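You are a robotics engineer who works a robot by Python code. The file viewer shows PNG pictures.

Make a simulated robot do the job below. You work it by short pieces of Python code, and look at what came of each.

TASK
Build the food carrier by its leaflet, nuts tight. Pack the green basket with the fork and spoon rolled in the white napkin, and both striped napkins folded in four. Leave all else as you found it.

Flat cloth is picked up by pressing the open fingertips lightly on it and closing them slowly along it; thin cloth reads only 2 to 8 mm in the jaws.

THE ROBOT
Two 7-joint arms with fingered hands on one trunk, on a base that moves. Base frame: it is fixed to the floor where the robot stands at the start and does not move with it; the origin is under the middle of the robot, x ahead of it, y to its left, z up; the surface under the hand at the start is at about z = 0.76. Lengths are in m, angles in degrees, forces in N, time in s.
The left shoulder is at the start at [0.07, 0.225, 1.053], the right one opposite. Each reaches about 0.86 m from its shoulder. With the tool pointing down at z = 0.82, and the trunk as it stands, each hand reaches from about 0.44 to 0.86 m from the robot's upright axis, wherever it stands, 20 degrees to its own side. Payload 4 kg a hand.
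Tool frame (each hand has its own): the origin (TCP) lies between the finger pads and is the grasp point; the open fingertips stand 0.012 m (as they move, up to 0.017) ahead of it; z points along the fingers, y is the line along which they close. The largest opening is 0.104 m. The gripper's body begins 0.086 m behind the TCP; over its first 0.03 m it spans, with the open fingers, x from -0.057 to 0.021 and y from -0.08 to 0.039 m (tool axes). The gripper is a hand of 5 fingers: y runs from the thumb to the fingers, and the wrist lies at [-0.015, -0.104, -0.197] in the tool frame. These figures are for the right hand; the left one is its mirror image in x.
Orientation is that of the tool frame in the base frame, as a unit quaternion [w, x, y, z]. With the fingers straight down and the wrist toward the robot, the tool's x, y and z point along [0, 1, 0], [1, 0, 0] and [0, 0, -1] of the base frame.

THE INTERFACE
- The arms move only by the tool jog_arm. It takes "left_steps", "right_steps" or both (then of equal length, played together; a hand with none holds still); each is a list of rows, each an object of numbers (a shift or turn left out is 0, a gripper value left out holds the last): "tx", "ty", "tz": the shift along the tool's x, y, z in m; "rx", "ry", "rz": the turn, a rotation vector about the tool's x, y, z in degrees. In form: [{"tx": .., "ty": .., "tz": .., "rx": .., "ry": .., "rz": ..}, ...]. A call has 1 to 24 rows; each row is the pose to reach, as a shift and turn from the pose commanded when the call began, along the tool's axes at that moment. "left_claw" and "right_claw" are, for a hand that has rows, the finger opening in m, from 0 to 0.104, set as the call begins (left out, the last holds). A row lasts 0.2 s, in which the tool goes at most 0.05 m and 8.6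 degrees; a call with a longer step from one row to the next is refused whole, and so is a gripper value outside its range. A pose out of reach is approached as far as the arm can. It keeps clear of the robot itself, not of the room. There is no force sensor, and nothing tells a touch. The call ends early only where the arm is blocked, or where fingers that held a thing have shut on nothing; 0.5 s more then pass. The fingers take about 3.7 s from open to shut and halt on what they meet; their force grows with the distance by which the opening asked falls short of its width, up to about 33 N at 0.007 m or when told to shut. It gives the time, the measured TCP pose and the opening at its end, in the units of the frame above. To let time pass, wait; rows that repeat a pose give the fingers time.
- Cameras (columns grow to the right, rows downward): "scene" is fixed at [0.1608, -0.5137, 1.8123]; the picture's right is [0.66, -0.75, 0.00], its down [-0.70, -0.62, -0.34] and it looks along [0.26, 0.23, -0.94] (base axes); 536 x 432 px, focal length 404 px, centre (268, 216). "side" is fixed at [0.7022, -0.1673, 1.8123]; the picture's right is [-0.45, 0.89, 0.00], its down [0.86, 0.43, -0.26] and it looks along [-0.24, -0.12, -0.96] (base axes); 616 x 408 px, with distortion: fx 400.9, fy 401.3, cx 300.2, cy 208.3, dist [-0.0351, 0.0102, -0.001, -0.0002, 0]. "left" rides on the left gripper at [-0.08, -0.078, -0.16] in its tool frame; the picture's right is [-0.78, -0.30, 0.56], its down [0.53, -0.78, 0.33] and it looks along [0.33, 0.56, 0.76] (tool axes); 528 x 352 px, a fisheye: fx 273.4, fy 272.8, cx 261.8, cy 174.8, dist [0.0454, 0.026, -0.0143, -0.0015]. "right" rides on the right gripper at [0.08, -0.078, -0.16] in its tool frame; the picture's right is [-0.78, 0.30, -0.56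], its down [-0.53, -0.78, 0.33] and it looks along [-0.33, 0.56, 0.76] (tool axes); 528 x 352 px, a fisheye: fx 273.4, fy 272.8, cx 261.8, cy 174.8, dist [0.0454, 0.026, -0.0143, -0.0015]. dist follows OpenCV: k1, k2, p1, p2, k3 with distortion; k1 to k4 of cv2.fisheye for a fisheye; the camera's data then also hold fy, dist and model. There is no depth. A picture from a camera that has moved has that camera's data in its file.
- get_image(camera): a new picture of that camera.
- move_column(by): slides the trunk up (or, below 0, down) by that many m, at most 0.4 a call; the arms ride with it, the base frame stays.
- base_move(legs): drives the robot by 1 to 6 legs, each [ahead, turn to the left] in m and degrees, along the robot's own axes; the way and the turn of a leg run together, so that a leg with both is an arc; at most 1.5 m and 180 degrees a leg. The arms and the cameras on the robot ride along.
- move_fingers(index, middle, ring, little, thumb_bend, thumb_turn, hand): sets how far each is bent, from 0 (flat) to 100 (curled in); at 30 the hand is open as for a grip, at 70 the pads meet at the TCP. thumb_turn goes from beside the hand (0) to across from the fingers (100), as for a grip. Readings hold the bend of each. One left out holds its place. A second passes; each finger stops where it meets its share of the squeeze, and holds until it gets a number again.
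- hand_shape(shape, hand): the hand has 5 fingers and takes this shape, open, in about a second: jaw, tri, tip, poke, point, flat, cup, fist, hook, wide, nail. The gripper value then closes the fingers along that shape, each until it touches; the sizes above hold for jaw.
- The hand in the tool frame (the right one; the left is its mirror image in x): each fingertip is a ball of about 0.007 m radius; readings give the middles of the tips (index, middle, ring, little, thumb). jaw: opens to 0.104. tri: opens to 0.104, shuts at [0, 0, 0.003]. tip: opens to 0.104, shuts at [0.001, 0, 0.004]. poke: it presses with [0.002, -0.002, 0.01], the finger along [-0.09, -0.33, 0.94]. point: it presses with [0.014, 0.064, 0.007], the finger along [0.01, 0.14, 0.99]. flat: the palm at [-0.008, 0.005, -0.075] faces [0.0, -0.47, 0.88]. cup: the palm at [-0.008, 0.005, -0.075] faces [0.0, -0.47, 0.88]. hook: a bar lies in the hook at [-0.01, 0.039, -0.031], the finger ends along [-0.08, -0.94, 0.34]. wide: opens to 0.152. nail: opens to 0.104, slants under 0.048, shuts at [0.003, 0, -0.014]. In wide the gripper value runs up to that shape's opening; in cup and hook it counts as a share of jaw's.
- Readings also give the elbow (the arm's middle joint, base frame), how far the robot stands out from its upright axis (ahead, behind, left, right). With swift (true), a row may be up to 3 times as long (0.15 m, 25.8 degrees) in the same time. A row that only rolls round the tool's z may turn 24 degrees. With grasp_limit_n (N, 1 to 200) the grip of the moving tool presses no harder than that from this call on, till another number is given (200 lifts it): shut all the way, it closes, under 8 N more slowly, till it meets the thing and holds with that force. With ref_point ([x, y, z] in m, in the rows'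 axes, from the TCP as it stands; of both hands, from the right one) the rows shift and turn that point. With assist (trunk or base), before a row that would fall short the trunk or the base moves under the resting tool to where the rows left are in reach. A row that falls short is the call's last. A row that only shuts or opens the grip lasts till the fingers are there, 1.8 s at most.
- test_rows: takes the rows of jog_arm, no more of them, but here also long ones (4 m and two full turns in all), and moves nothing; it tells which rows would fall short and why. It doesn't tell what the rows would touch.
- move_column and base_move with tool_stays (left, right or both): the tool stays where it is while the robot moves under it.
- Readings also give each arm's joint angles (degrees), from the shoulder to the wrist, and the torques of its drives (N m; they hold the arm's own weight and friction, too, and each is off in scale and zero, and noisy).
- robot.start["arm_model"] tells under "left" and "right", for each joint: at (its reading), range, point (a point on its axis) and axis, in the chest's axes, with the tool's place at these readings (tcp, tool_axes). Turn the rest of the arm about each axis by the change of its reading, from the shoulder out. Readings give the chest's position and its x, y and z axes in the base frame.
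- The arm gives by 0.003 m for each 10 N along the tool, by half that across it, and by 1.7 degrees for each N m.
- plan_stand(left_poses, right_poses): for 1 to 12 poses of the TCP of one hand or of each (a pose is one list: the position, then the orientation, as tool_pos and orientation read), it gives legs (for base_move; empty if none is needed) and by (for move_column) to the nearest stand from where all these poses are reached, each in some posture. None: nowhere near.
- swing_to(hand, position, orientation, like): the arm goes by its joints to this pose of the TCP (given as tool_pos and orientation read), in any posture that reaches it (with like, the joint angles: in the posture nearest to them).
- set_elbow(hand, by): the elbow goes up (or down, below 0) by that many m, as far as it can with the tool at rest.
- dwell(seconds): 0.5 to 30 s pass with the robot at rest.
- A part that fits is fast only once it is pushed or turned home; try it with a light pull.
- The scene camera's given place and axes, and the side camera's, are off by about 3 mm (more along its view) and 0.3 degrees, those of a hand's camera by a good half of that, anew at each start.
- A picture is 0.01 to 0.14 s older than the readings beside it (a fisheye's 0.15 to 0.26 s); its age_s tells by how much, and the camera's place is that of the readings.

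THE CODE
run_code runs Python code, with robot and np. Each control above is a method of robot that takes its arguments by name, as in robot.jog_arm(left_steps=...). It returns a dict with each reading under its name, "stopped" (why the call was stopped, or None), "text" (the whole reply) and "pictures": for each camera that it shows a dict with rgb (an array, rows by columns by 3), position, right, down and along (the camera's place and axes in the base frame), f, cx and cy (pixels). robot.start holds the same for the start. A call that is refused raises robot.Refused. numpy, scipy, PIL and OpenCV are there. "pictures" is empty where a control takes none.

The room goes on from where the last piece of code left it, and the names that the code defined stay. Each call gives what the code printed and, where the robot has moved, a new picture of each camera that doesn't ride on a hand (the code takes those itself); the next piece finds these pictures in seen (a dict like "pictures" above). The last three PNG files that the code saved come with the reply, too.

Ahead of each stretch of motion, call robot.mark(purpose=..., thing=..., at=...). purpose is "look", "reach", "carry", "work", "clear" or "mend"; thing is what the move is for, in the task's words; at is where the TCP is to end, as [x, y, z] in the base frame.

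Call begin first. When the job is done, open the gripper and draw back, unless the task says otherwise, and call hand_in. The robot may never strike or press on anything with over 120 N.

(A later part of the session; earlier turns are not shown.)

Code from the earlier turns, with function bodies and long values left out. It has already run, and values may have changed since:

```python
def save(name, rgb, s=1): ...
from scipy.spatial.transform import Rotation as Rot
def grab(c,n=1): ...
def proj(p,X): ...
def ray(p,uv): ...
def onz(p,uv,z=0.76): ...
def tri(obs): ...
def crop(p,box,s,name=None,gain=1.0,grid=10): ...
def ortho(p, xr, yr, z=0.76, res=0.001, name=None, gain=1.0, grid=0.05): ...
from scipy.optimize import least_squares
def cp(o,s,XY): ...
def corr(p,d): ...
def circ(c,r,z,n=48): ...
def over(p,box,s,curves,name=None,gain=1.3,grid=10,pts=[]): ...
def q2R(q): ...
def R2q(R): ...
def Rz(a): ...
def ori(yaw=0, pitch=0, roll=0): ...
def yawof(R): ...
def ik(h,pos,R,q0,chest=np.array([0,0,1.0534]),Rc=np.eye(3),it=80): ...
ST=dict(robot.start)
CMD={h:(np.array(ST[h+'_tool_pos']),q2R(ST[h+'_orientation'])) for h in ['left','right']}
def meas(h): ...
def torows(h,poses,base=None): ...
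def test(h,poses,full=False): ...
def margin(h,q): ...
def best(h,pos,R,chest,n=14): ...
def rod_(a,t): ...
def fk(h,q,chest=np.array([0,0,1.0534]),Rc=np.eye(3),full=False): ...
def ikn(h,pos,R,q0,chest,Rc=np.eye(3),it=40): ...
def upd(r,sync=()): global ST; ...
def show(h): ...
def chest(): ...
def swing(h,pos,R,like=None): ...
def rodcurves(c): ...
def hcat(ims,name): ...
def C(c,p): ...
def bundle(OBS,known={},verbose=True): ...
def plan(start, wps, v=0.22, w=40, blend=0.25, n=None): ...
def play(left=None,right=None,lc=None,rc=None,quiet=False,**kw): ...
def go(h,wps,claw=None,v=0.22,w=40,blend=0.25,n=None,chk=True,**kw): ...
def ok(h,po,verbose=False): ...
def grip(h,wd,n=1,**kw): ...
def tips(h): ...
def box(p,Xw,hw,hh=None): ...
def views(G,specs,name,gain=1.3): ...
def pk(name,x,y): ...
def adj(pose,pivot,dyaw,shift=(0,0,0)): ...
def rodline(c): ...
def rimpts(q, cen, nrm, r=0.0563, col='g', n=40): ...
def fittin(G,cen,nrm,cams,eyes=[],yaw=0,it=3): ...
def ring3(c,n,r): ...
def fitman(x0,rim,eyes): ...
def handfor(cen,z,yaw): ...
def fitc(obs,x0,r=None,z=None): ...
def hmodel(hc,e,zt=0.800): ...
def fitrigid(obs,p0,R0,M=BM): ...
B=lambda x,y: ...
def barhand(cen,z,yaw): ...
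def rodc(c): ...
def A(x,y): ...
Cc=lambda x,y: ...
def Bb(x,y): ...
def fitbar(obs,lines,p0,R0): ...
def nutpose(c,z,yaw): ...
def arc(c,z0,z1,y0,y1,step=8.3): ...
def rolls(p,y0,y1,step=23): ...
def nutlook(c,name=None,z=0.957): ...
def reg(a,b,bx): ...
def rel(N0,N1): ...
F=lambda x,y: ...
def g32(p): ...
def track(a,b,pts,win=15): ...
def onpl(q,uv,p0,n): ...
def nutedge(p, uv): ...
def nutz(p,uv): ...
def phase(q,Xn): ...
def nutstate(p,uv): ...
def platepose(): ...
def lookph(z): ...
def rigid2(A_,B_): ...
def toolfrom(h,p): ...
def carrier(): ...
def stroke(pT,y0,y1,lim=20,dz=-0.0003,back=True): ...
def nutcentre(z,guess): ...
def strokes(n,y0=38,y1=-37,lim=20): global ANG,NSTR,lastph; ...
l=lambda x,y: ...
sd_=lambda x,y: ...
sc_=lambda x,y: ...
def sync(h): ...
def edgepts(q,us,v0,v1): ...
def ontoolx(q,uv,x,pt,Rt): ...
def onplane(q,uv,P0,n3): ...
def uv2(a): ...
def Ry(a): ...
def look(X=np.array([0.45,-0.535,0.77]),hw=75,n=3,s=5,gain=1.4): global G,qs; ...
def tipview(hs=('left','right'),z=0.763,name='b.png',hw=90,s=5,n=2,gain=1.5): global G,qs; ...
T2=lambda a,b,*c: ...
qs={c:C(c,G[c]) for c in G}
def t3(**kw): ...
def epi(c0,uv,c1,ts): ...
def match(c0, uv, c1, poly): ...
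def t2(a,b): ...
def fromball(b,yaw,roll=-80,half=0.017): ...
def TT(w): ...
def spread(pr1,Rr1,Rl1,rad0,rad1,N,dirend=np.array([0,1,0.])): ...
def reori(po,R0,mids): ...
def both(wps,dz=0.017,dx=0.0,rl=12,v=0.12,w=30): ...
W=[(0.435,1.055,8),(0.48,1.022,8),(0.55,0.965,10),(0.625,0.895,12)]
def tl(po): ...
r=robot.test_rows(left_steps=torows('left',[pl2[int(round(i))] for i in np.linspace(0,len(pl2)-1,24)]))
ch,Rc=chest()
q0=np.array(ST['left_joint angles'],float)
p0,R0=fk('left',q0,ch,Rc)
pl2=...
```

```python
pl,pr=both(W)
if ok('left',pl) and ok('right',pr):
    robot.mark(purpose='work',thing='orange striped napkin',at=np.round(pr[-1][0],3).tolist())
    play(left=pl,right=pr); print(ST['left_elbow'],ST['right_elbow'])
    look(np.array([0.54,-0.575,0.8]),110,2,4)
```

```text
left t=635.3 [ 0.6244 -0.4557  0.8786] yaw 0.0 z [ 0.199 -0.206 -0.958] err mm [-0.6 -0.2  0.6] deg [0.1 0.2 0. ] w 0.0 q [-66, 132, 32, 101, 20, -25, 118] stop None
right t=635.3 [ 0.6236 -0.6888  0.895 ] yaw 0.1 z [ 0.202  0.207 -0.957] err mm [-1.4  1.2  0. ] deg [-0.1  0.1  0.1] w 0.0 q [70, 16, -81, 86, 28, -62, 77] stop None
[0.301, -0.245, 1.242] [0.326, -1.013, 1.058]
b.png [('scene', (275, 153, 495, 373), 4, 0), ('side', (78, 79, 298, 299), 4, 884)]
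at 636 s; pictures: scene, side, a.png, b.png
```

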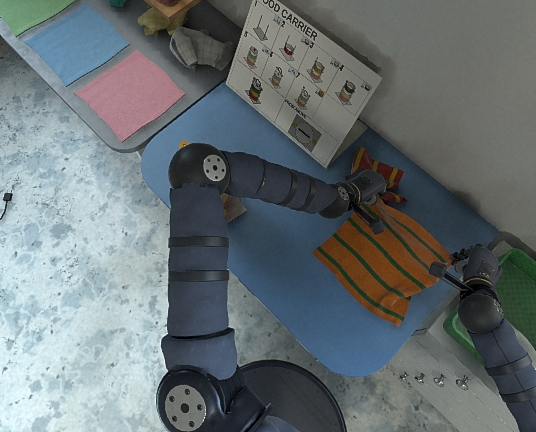

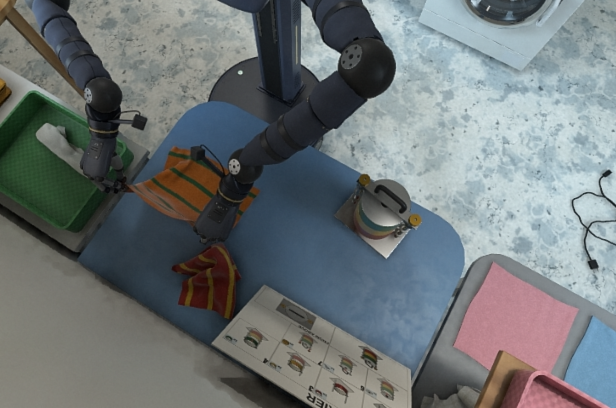

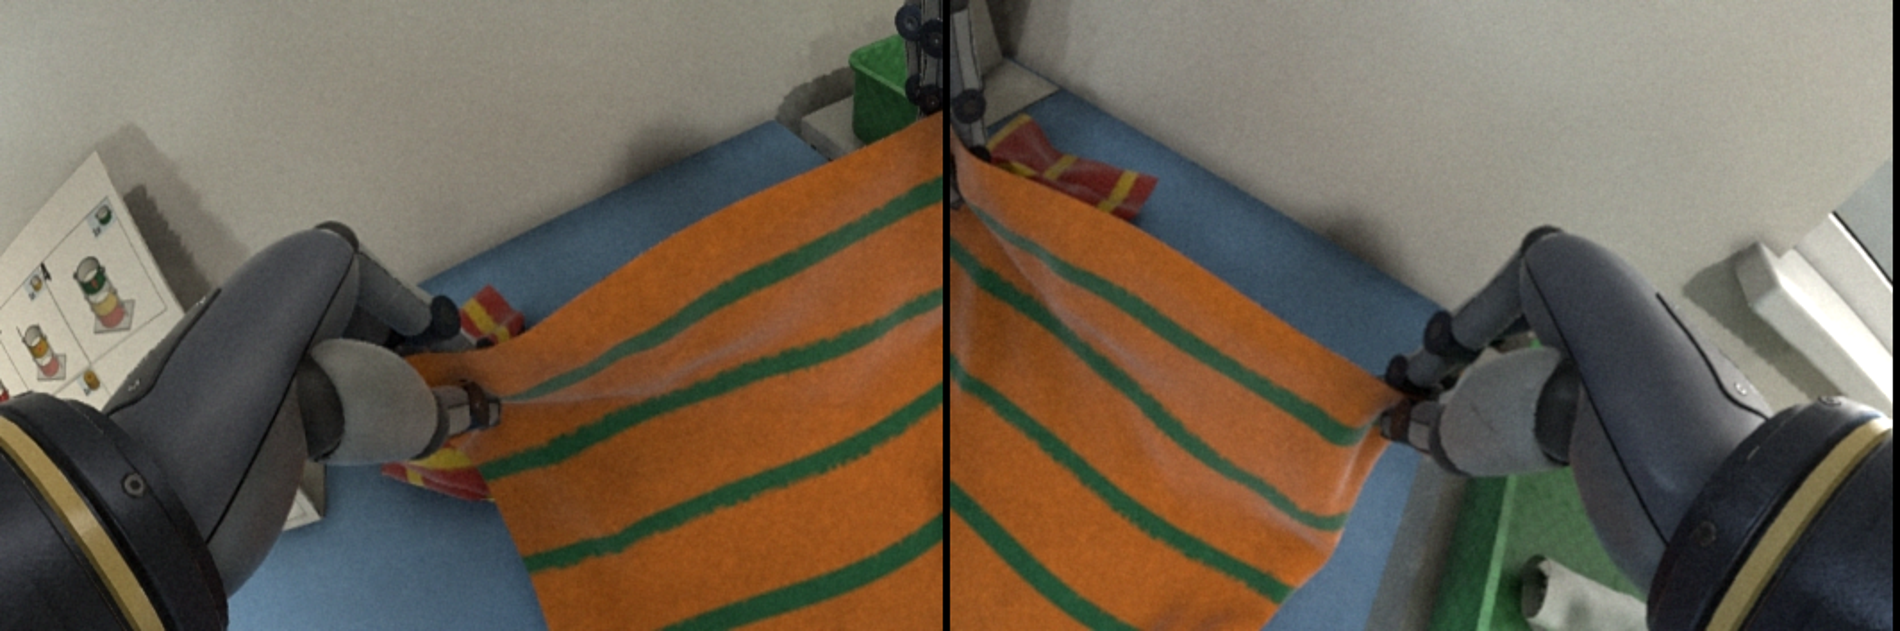

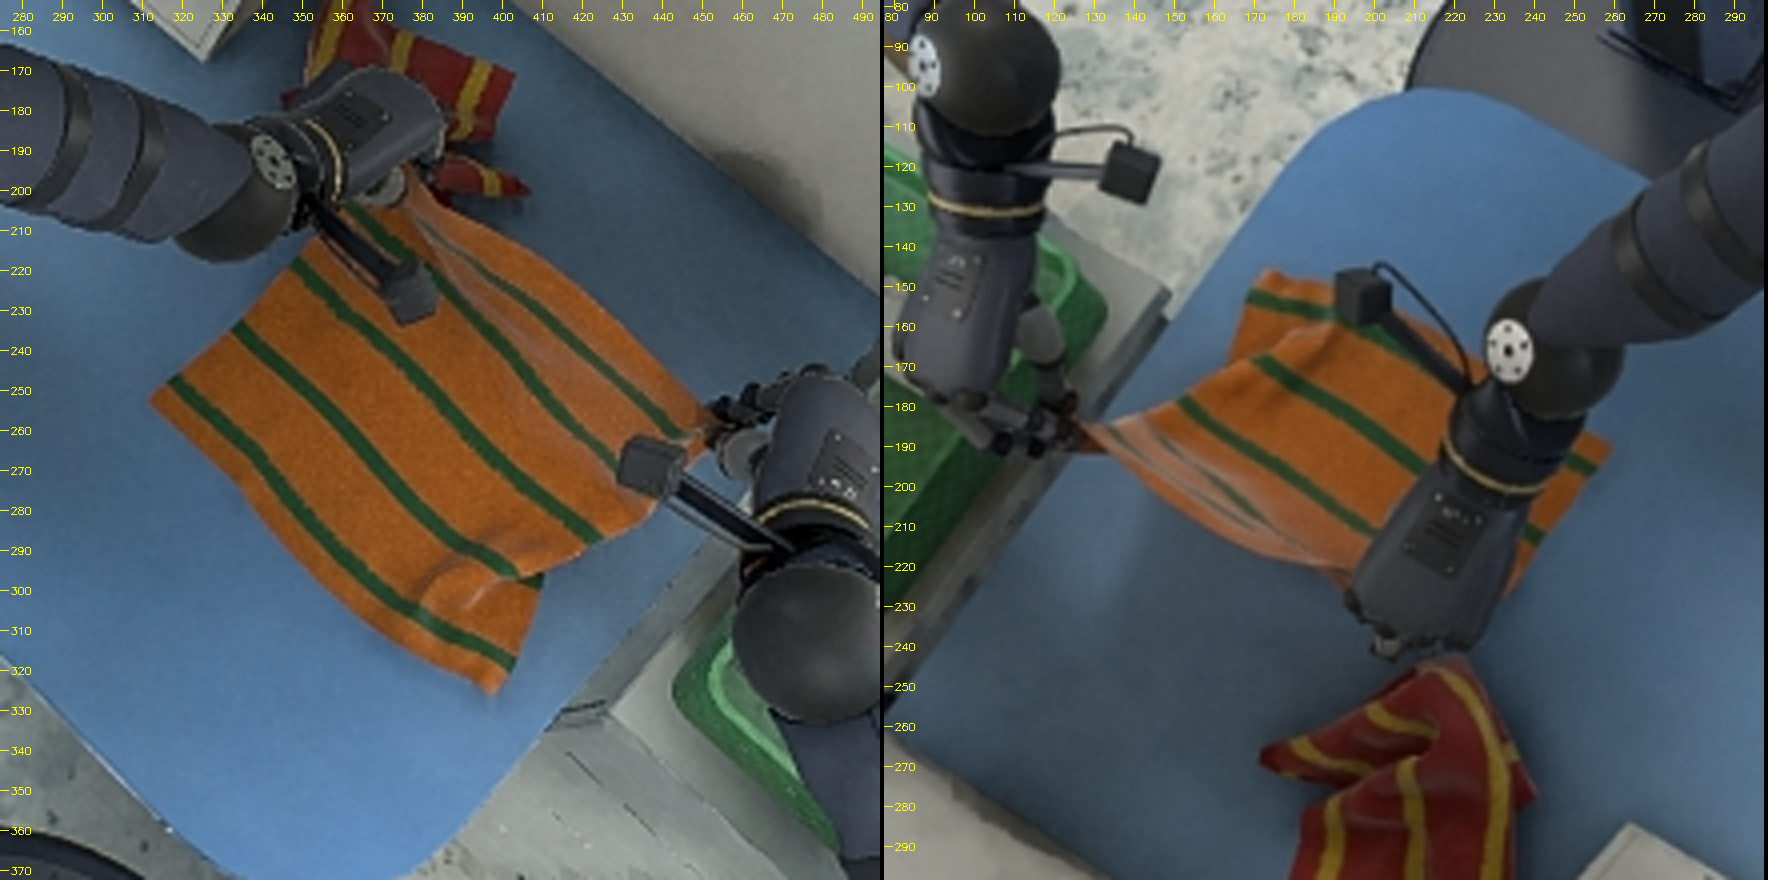

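```python
look(np.array([0.54,-0.575,0.8]),110,4,4)
hcat([ortho(qs['scene'],(0.36,0.72),(-0.78,-0.36),z=0.764,res=0.0005,gain=1.3),ortho(qs['side'],(0.36,0.72),(-0.78,-0.36),z=0.764,res=0.0005,gain=1.7)],'a.png')
hcat([crop(qs['scene'],(365,270,440,335),12,None,1.4,10),crop(qs['side'],(145,135,215,195),12,None,1.8,10)],'b.png')
```

```text
b.png [('scene', (275, 153, 495, 373), 4, 0), ('side', (78, 79, 298, 299), 4, 884)]
at 636 s; pictures: a.png, b.png
```

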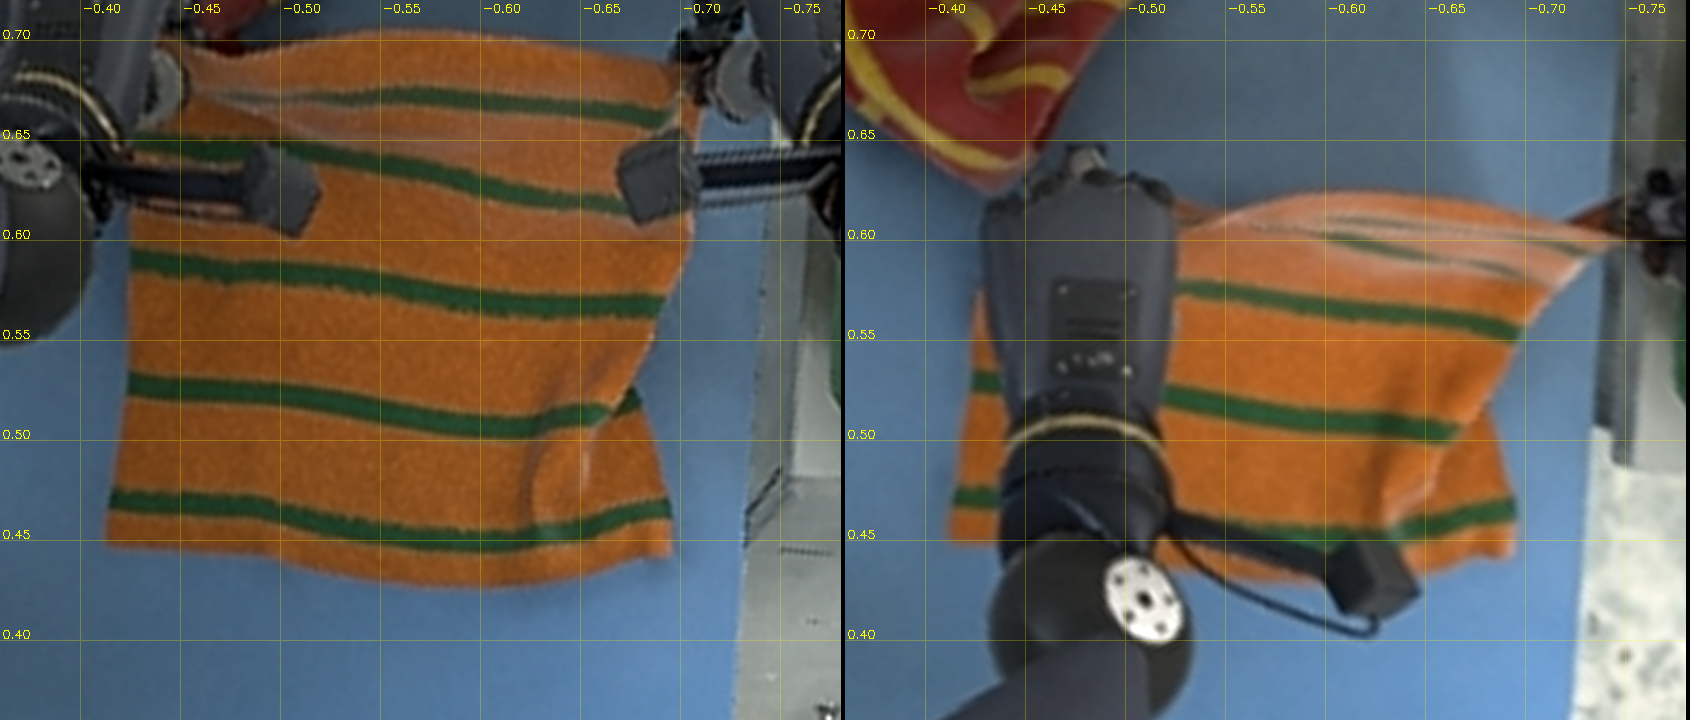

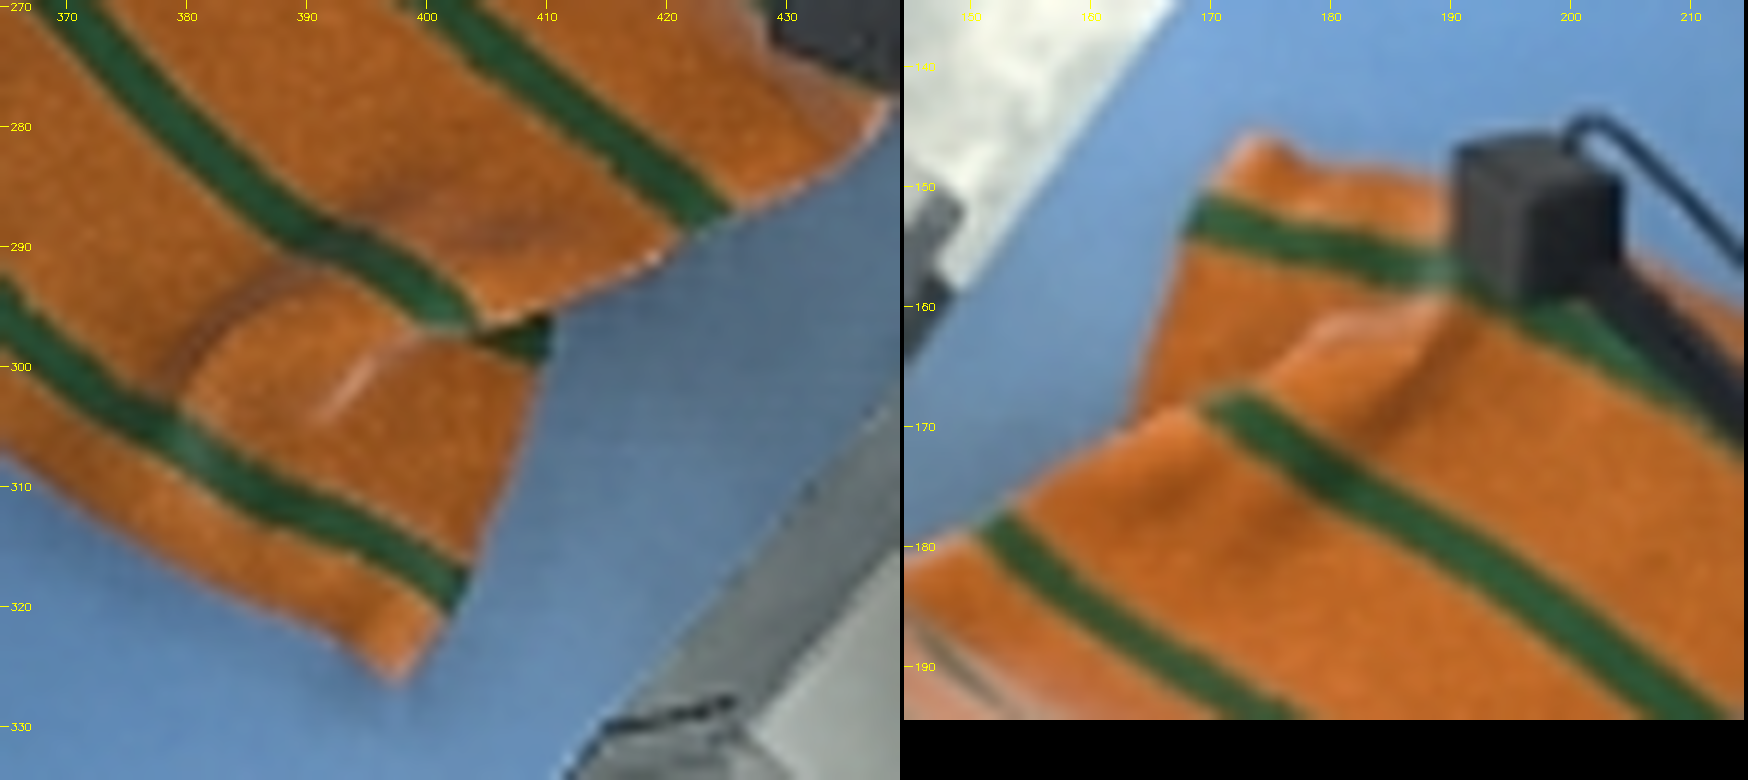

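```python
pr=plan(CMD['right'],[([0.655,-0.690,0.928],ori(-15,0,4))],v=0.06,w=20)
pl=plan(CMD['left'],[([0.633,-0.4585,0.893],ori(0,8,-16))],v=0.06,n=len(pr))
if ok('left',pl) and ok('right',pr):
    robot.mark(purpose='work',thing='orange striped napkin',at=np.round(pr[-1][0],3).tolist())
    play(left=pl,right=pr)
    look(np.array([0.54,-0.575,0.8]),110,2,4)
    hcat([ortho(qs['scene'],(0.36,0.72),(-0.78,-0.36),z=0.764,res=0.0005,gain=1.3),ortho(qs['side'],(0.36,0.72),(-0.78,-0.36),z=0.764,res=0.0005,gain=1.7)],'b.png')
```

```text
left t=637.4 [ 0.6326 -0.4588  0.8936] yaw 0.2 z [ 0.136 -0.274 -0.952] err mm [-0.4 -0.3  0.6] deg [ 0.1 -0.1  0.2] w 0.0 q [-62, 135, 27, 97, 30, -16, 116] stop None
right t=637.4 [ 0.6534 -0.6888  0.9283] yaw -15.0 z [ 0.017  0.066 -0.998] err mm [-1.6  1.2  0.3] deg [-0.1  0.  -0. ] w 0.0 q [78, 2, -78, 64, 40, -80, 73] stop None
b.png [('scene', (275, 153, 495, 373), 4, 0), ('side', (78, 79, 298, 299), 4, 884)]
at 637 s; pictures: scene, side, a.png, b.png
```

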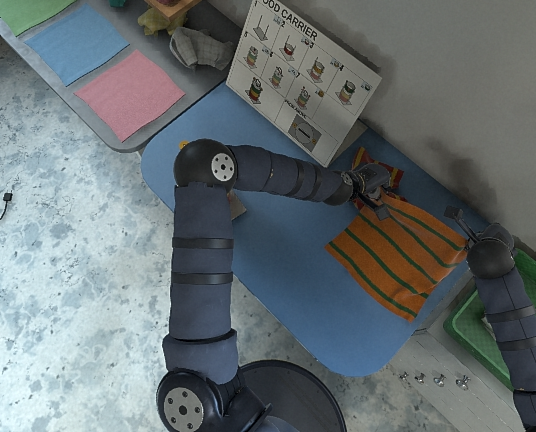

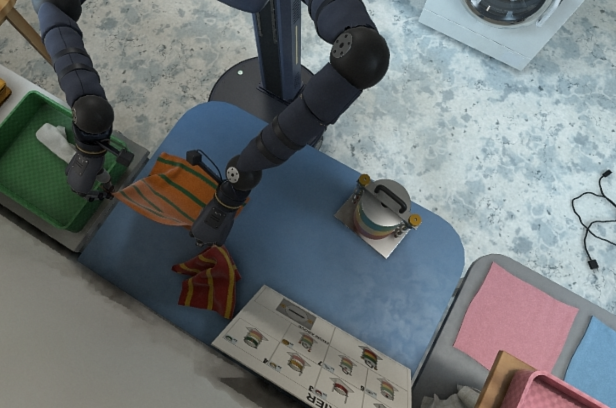

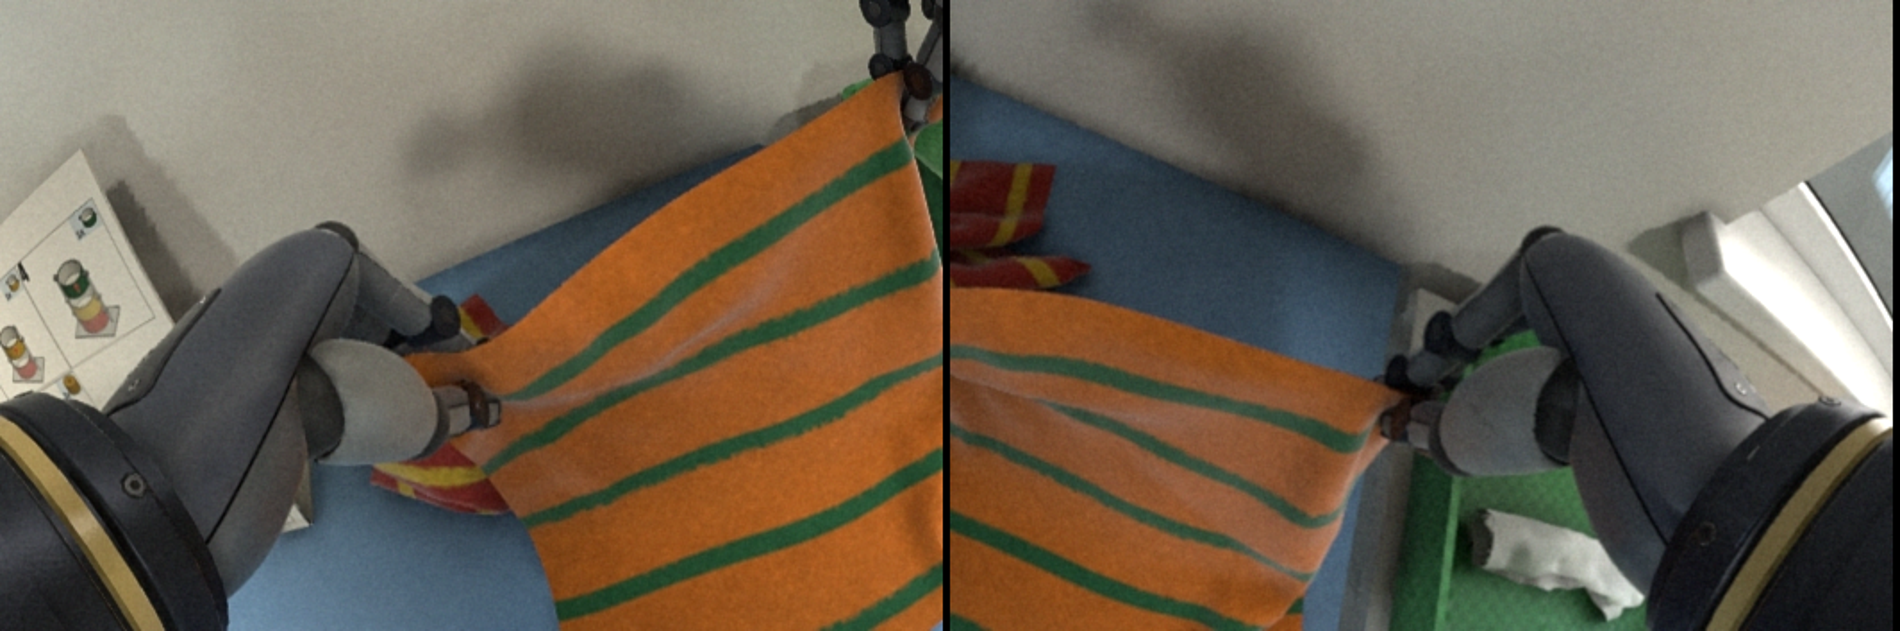

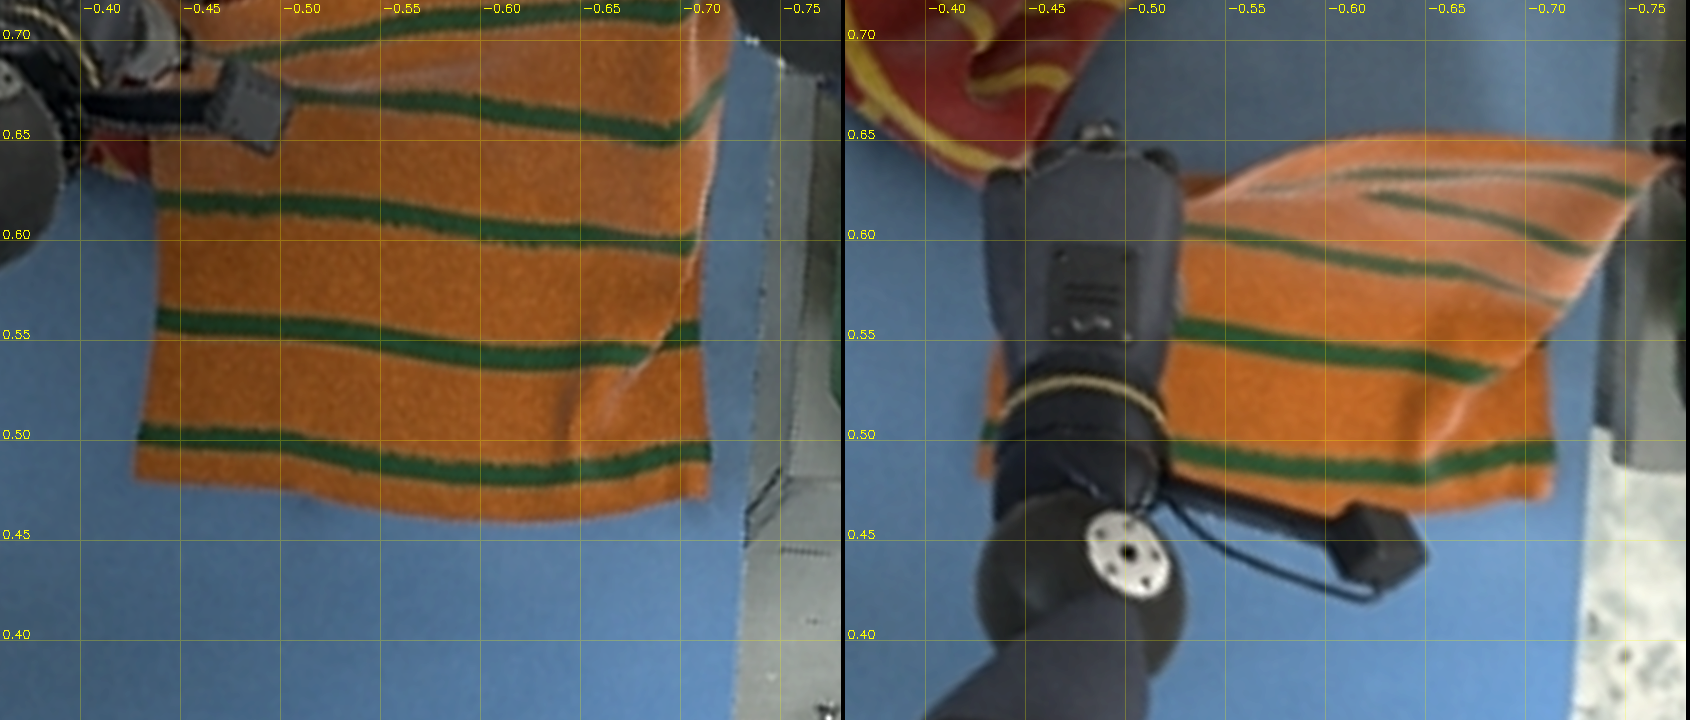

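```python
WR=[([0.635,-0.689,0.888],ori(-8,6,6)),([0.59,-0.689,0.878],ori(0,15,10)),([0.54,-0.689,0.845],ori(0,24,12))]
WL=[([0.626,-0.457,0.868],ori(0,10,-14)),([0.592,-0.456,0.861],ori(0,17,-12)),([0.553,-0.455,0.835],ori(0,24,-12))]
ER=[([0.505,-0.689,0.805],ori(0,30,12)),([0.492,-0.689,0.784],ori(0,30,12)),([0.455,-0.689,0.80],ori(0,30,12))]
EL=[([0.526,-0.455,0.802],ori(0,30,-12)),([0.518,-0.455,0.784],ori(0,30,-12)),([0.475,-0.455,0.80],ori(0,30,-12))]
robot.mark(purpose='work',thing='orange striped napkin',at=[0.54,-0.689,0.845])
if not ok('left',plan(CMD['left'],WL+EL,v=0.1)):
    r=upd(robot.move_column(by=-0.11,tool_stays='both')); show('left'); show('right'); print(ST['left_elbow'],ST['chest position'])
a=ok('left',plan(CMD['left'],WL+EL,v=0.1)); b=ok('right',plan(CMD['right'],WR+ER,v=0.1)); print(a,b)
if a and b:
    pr=plan(CMD['right'],WR,v=0.09,w=25); pl=plan(CMD['left'],WL,v=0.09,w=25,n=len(pr))
    play(left=pl,right=pr); print(ST['left_elbow'])
    look(np.array([0.54,-0.575,0.8]),110,2,4)
    hcat([ortho(qs['scene'],(0.36,0.72),(-0.78,-0.36),z=0.764,res=0.0005,gain=1.3),ortho(qs['side'],(0.36,0.72),(-0.78,-0.36),z=0.764,res=0.0005,gain=1.7)],'b.png')
```

```text
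left hand would fall short: row 7, 8, 9, 10, 11, 12, 13 (row 7: joint 1, 2, 7 at its end (1 is at the shoulder); short by 0.008 m and 1.0 degrees; another posture of the arm reaches the last pose; with assist the robot looks for a place from which the rows are in reach)
left t=640.0 [ 0.6329 -0.4587  0.8937] yaw 0.2 z [ 0.138 -0.275 -0.952] err mm [-0.1 -0.2  0.7] deg [ 0.  -0.2  0.2] w 0.0 q [-40, 147, 11, 100, 59, -5, 102] stop None
right t=640.0 [ 0.6542 -0.6886  0.9287] yaw -15.0 z [ 0.02   0.063 -0.998] err mm [-0.8  1.4  0.7] deg [-0.3 -0.1 -0.1] w 0.0 q [88, 1, -74, 63, 47, -87, 69] stop None
[0.276, -0.305, 1.257] [-0.021, -0.684, 1.0569]
True True
left t=642.6 [ 0.5531 -0.4553  0.8352] yaw -0.0 z [ 0.403 -0.207 -0.892] err mm [ 0.1 -0.3  0.2] deg [ 0.  -0.3  0. ] w 0.0 q [-56, 115, 31, 125, 4, -42, 118] stop None
right t=642.6 [ 0.5389 -0.6879  0.8452] yaw -0.1 z [ 0.395  0.21  -0.895] err mm [-1.1  1.1  0.2] deg [ 0.1  0.2 -0. ] w 0.0 q [70, 23, -84, 113, 13, -78, 89] stop None
[0.224, -0.183, 1.125]
b.png [('scene', (275, 153, 495, 373), 4, 0), ('side', (78, 79, 298, 299), 4, 884)]
at 643 s; pictures: scene, side, a.png, b.png
```

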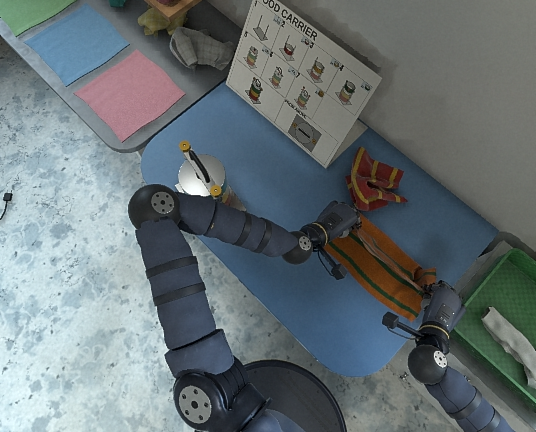

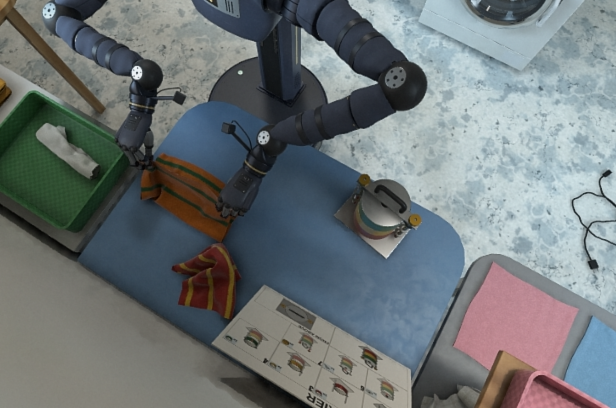

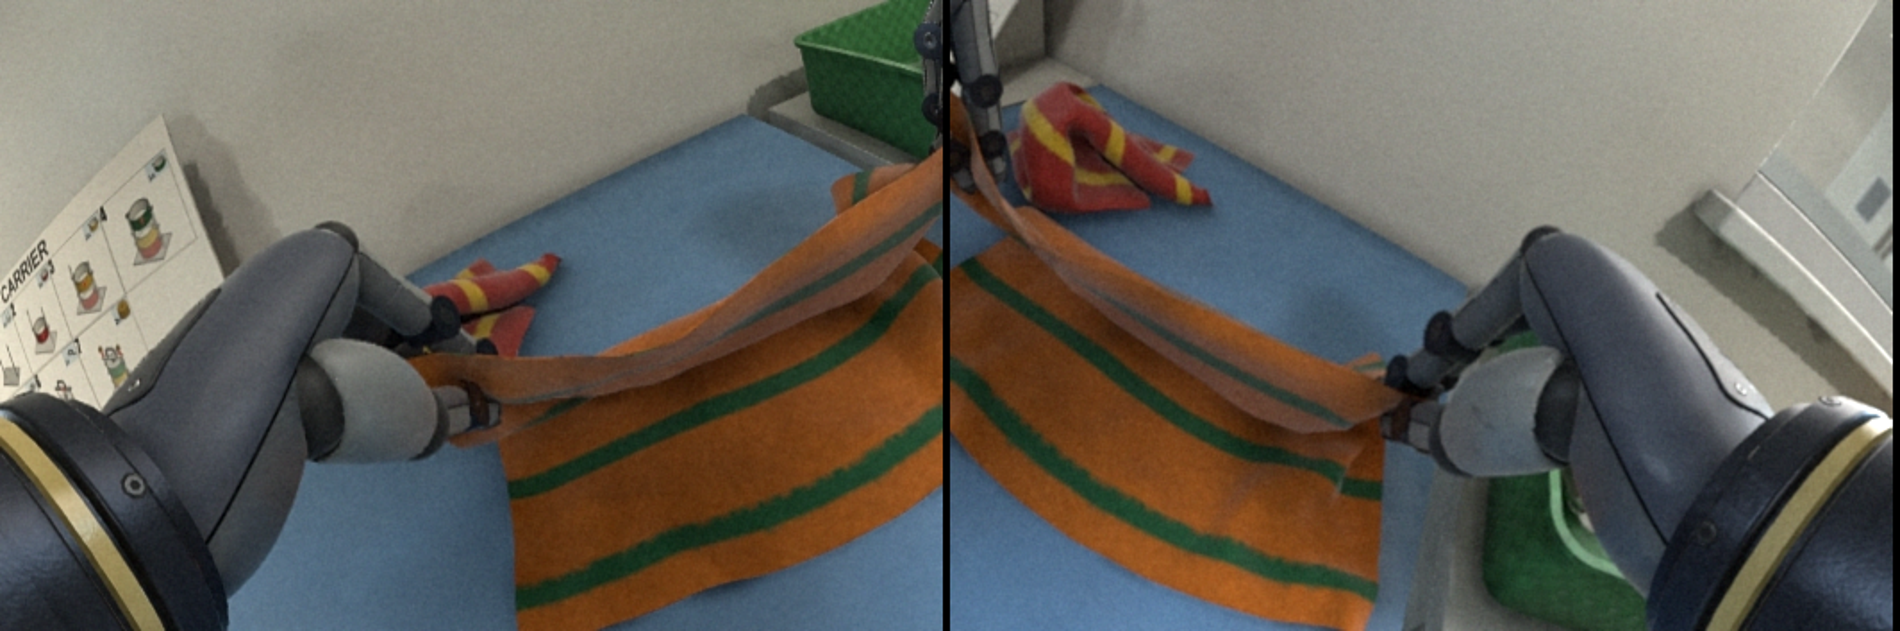

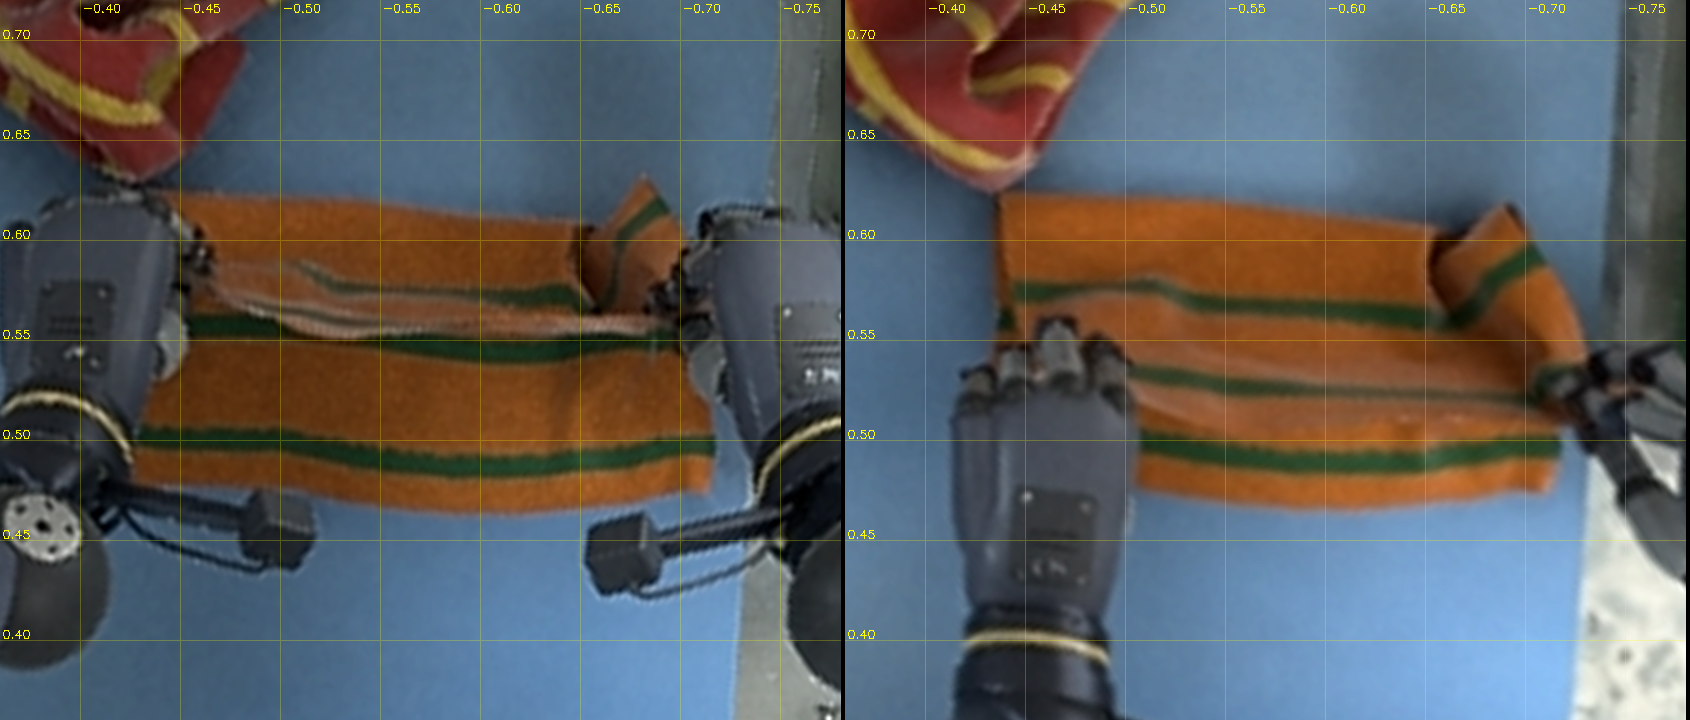

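```python
WR=[([0.505,-0.697,0.825],ori(0,30,8)),([0.486,-0.697,0.797],ori(0,32,6))]
WL=[([0.528,-0.463,0.812],ori(0,28,-14)),([0.516,-0.463,0.792],ori(0,30,-14))]
pr=plan(CMD['right'],WR,v=0.07,w=25); pl=plan(CMD['left'],WL,v=0.07,w=25,n=len(pr))
if ok('left',pl) and ok('right',pr):
    robot.mark(purpose='work',thing='orange striped napkin',at=WR[-1][0])
    play(left=pl,right=pr); print(ST['left_elbow'])
    look(np.array([0.54,-0.575,0.8]),110,2,4)
    hcat([ortho(qs['scene'],(0.36,0.72),(-0.78,-0.36),z=0.766,res=0.0005,gain=1.3),ortho(qs['side'],(0.36,0.72),(-0.78,-0.36),z=0.766,res=0.0005,gain=1.7)],'b.png')
```

```text
left t=645.0 [ 0.5161 -0.4634  0.7919] yaw -0.1 z [ 0.483 -0.244 -0.841] err mm [ 0.1 -0.4 -0.1] deg [-0.1  0.1 -0.2] w 0.0 q [-64, 117, 23, 129, -23, -53, 138] stop None
right t=645.0 [ 0.4852 -0.6957  0.7969] yaw -0.1 z [ 0.523  0.105 -0.846] err mm [-0.8  1.3 -0.1] deg [ 0.1  0.3 -0.1] w 0.0 q [63, 22, -94, 120, -8, -89, 95] stop None
[0.239, -0.188, 1.11]
b.png [('scene', (275, 153, 495, 373), 4, 0), ('side', (78, 79, 298, 299), 4, 884)]
at 645 s; pictures: scene, side, a.png, b.png
```

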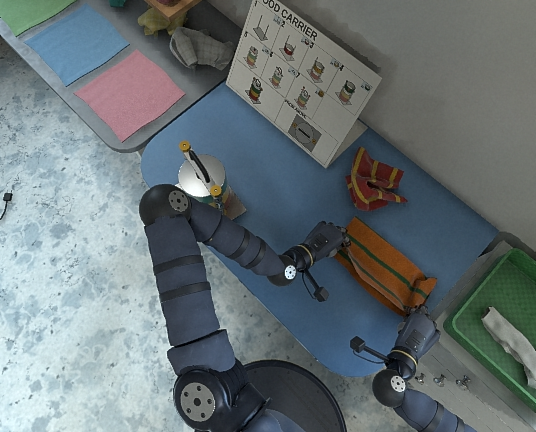

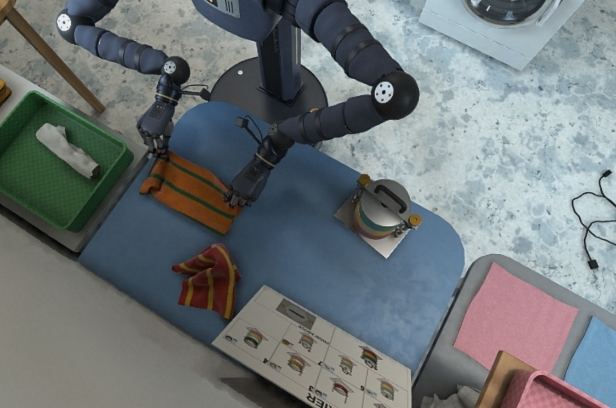

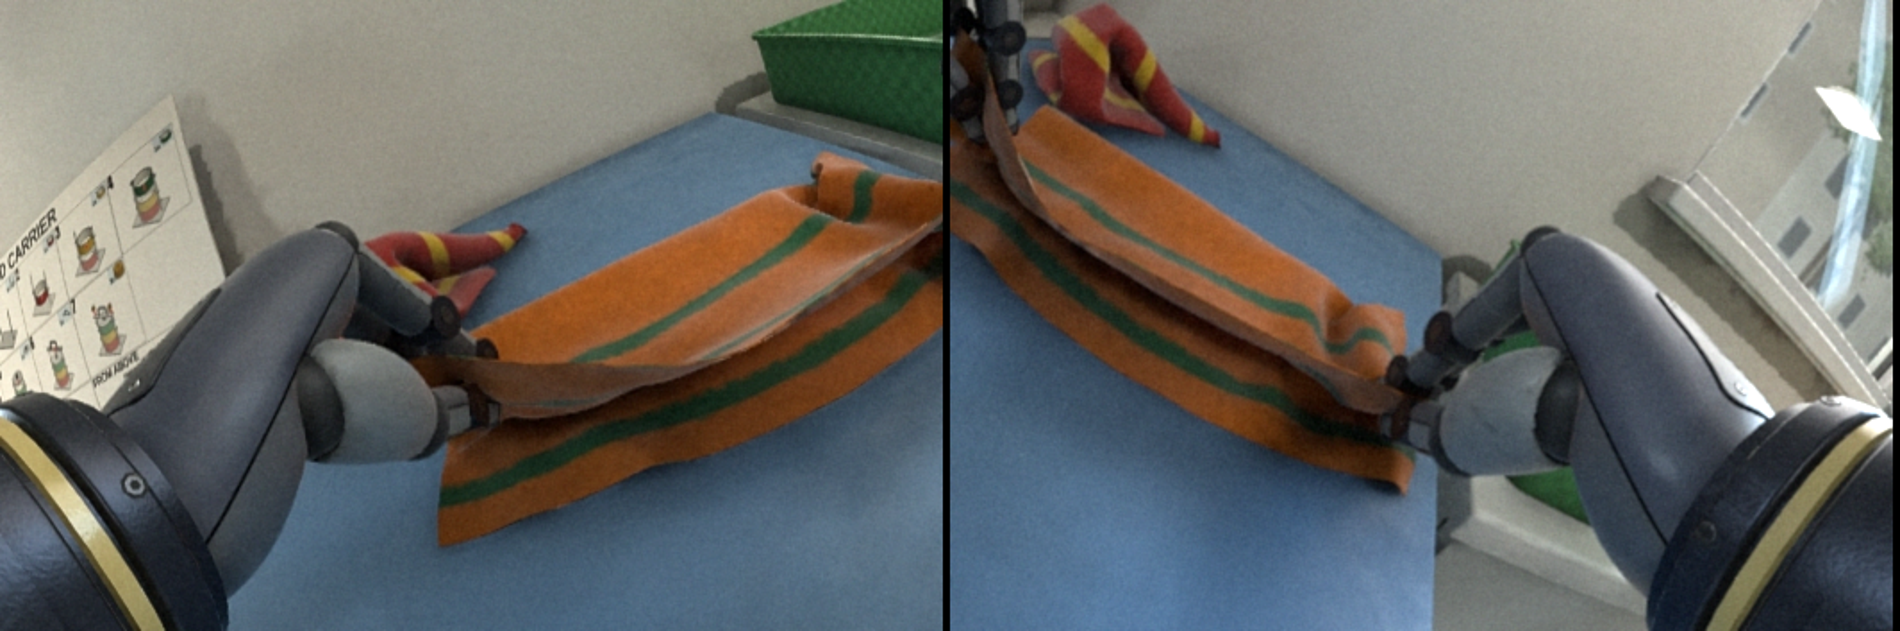

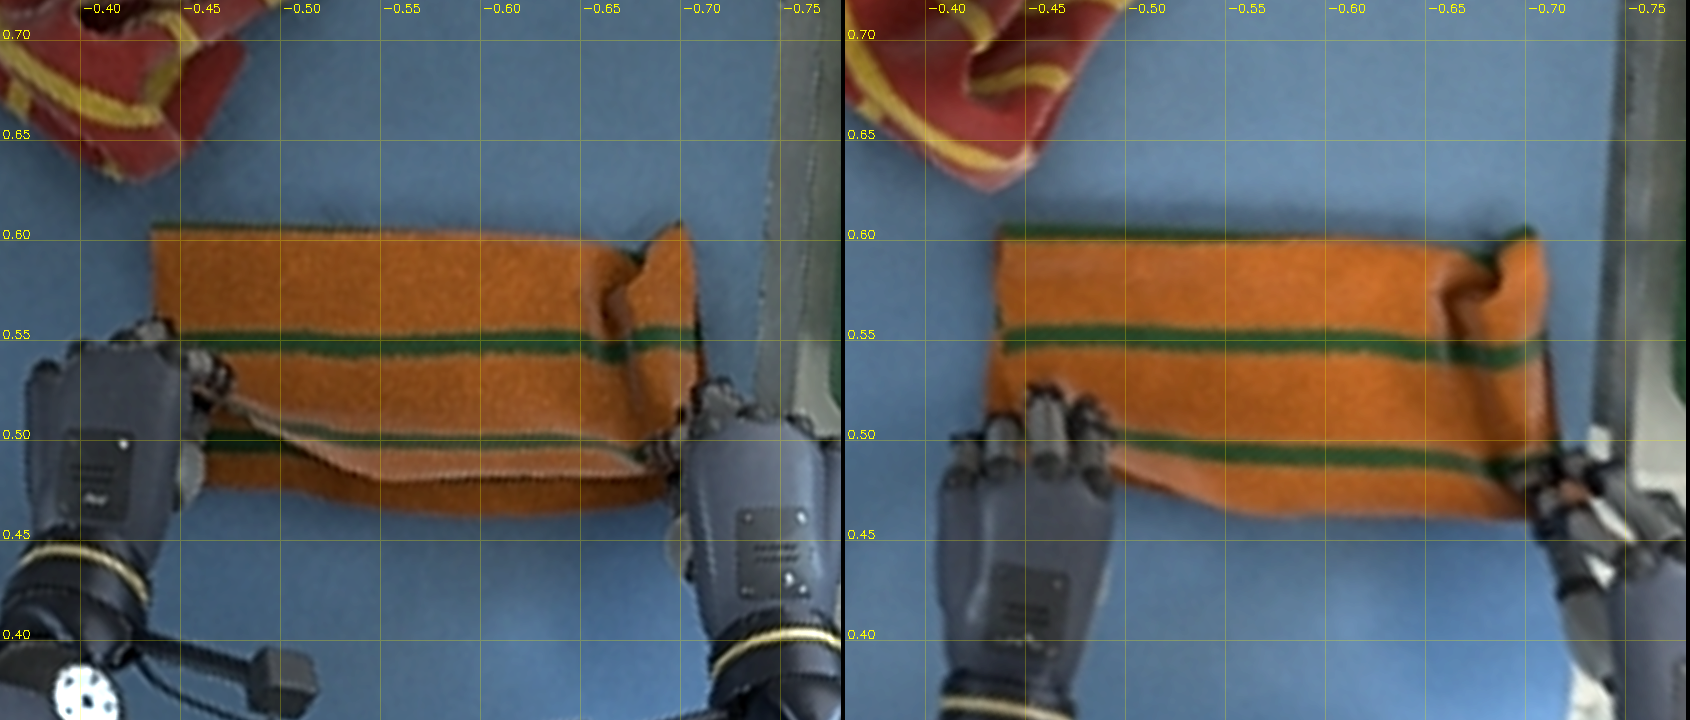

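```python
WR=[([0.440,-0.705,0.803],ori(-5,30,2))]
WL=[([0.488,-0.4715,0.795],ori(-5,26,-14))]
pr=plan(CMD['right'],WR,v=0.06,w=25); pl=plan(CMD['left'],WL,v=0.06,w=25,n=len(pr))
if ok('left',pl) and ok('right',pr):
    robot.mark(purpose='work',thing='orange striped napkin',at=WR[-1][0])
    play(left=pl,right=pr); print(ST['left_elbow'])
    look(np.array([0.54,-0.575,0.8]),110,2,4)
    hcat([ortho(qs['scene'],(0.36,0.72),(-0.78,-0.36),z=0.766,res=0.0005,gain=1.3),ortho(qs['side'],(0.36,0.72),(-0.78,-0.36),z=0.766,res=0.0005,gain=1.7)],'b.png')
```

```text
left t=646.8 [ 0.4879 -0.4719  0.7953] yaw -4.9 z [ 0.404 -0.284 -0.869] err mm [-0.1 -0.4  0.3] deg [-0.4 -0.1 -0. ] w 0.0 q [-55, 116, 14, 132, -23, -47, 138] stop None
right t=646.8 [ 0.4391 -0.7042  0.803 ] yaw -5.1 z [ 0.499 -0.007 -0.867] err mm [-0.9  0.8  0. ] deg [ 0.1  0.2 -0. ] w 0.0 q [62, 17, -95, 125, -7, -108, 94] stop None
[0.225, -0.184, 1.128]
b.png [('scene', (275, 153, 495, 373), 4, 0), ('side', (78, 79, 298, 299), 4, 884)]
at 647 s; pictures: scene, side, a.png, b.png
```

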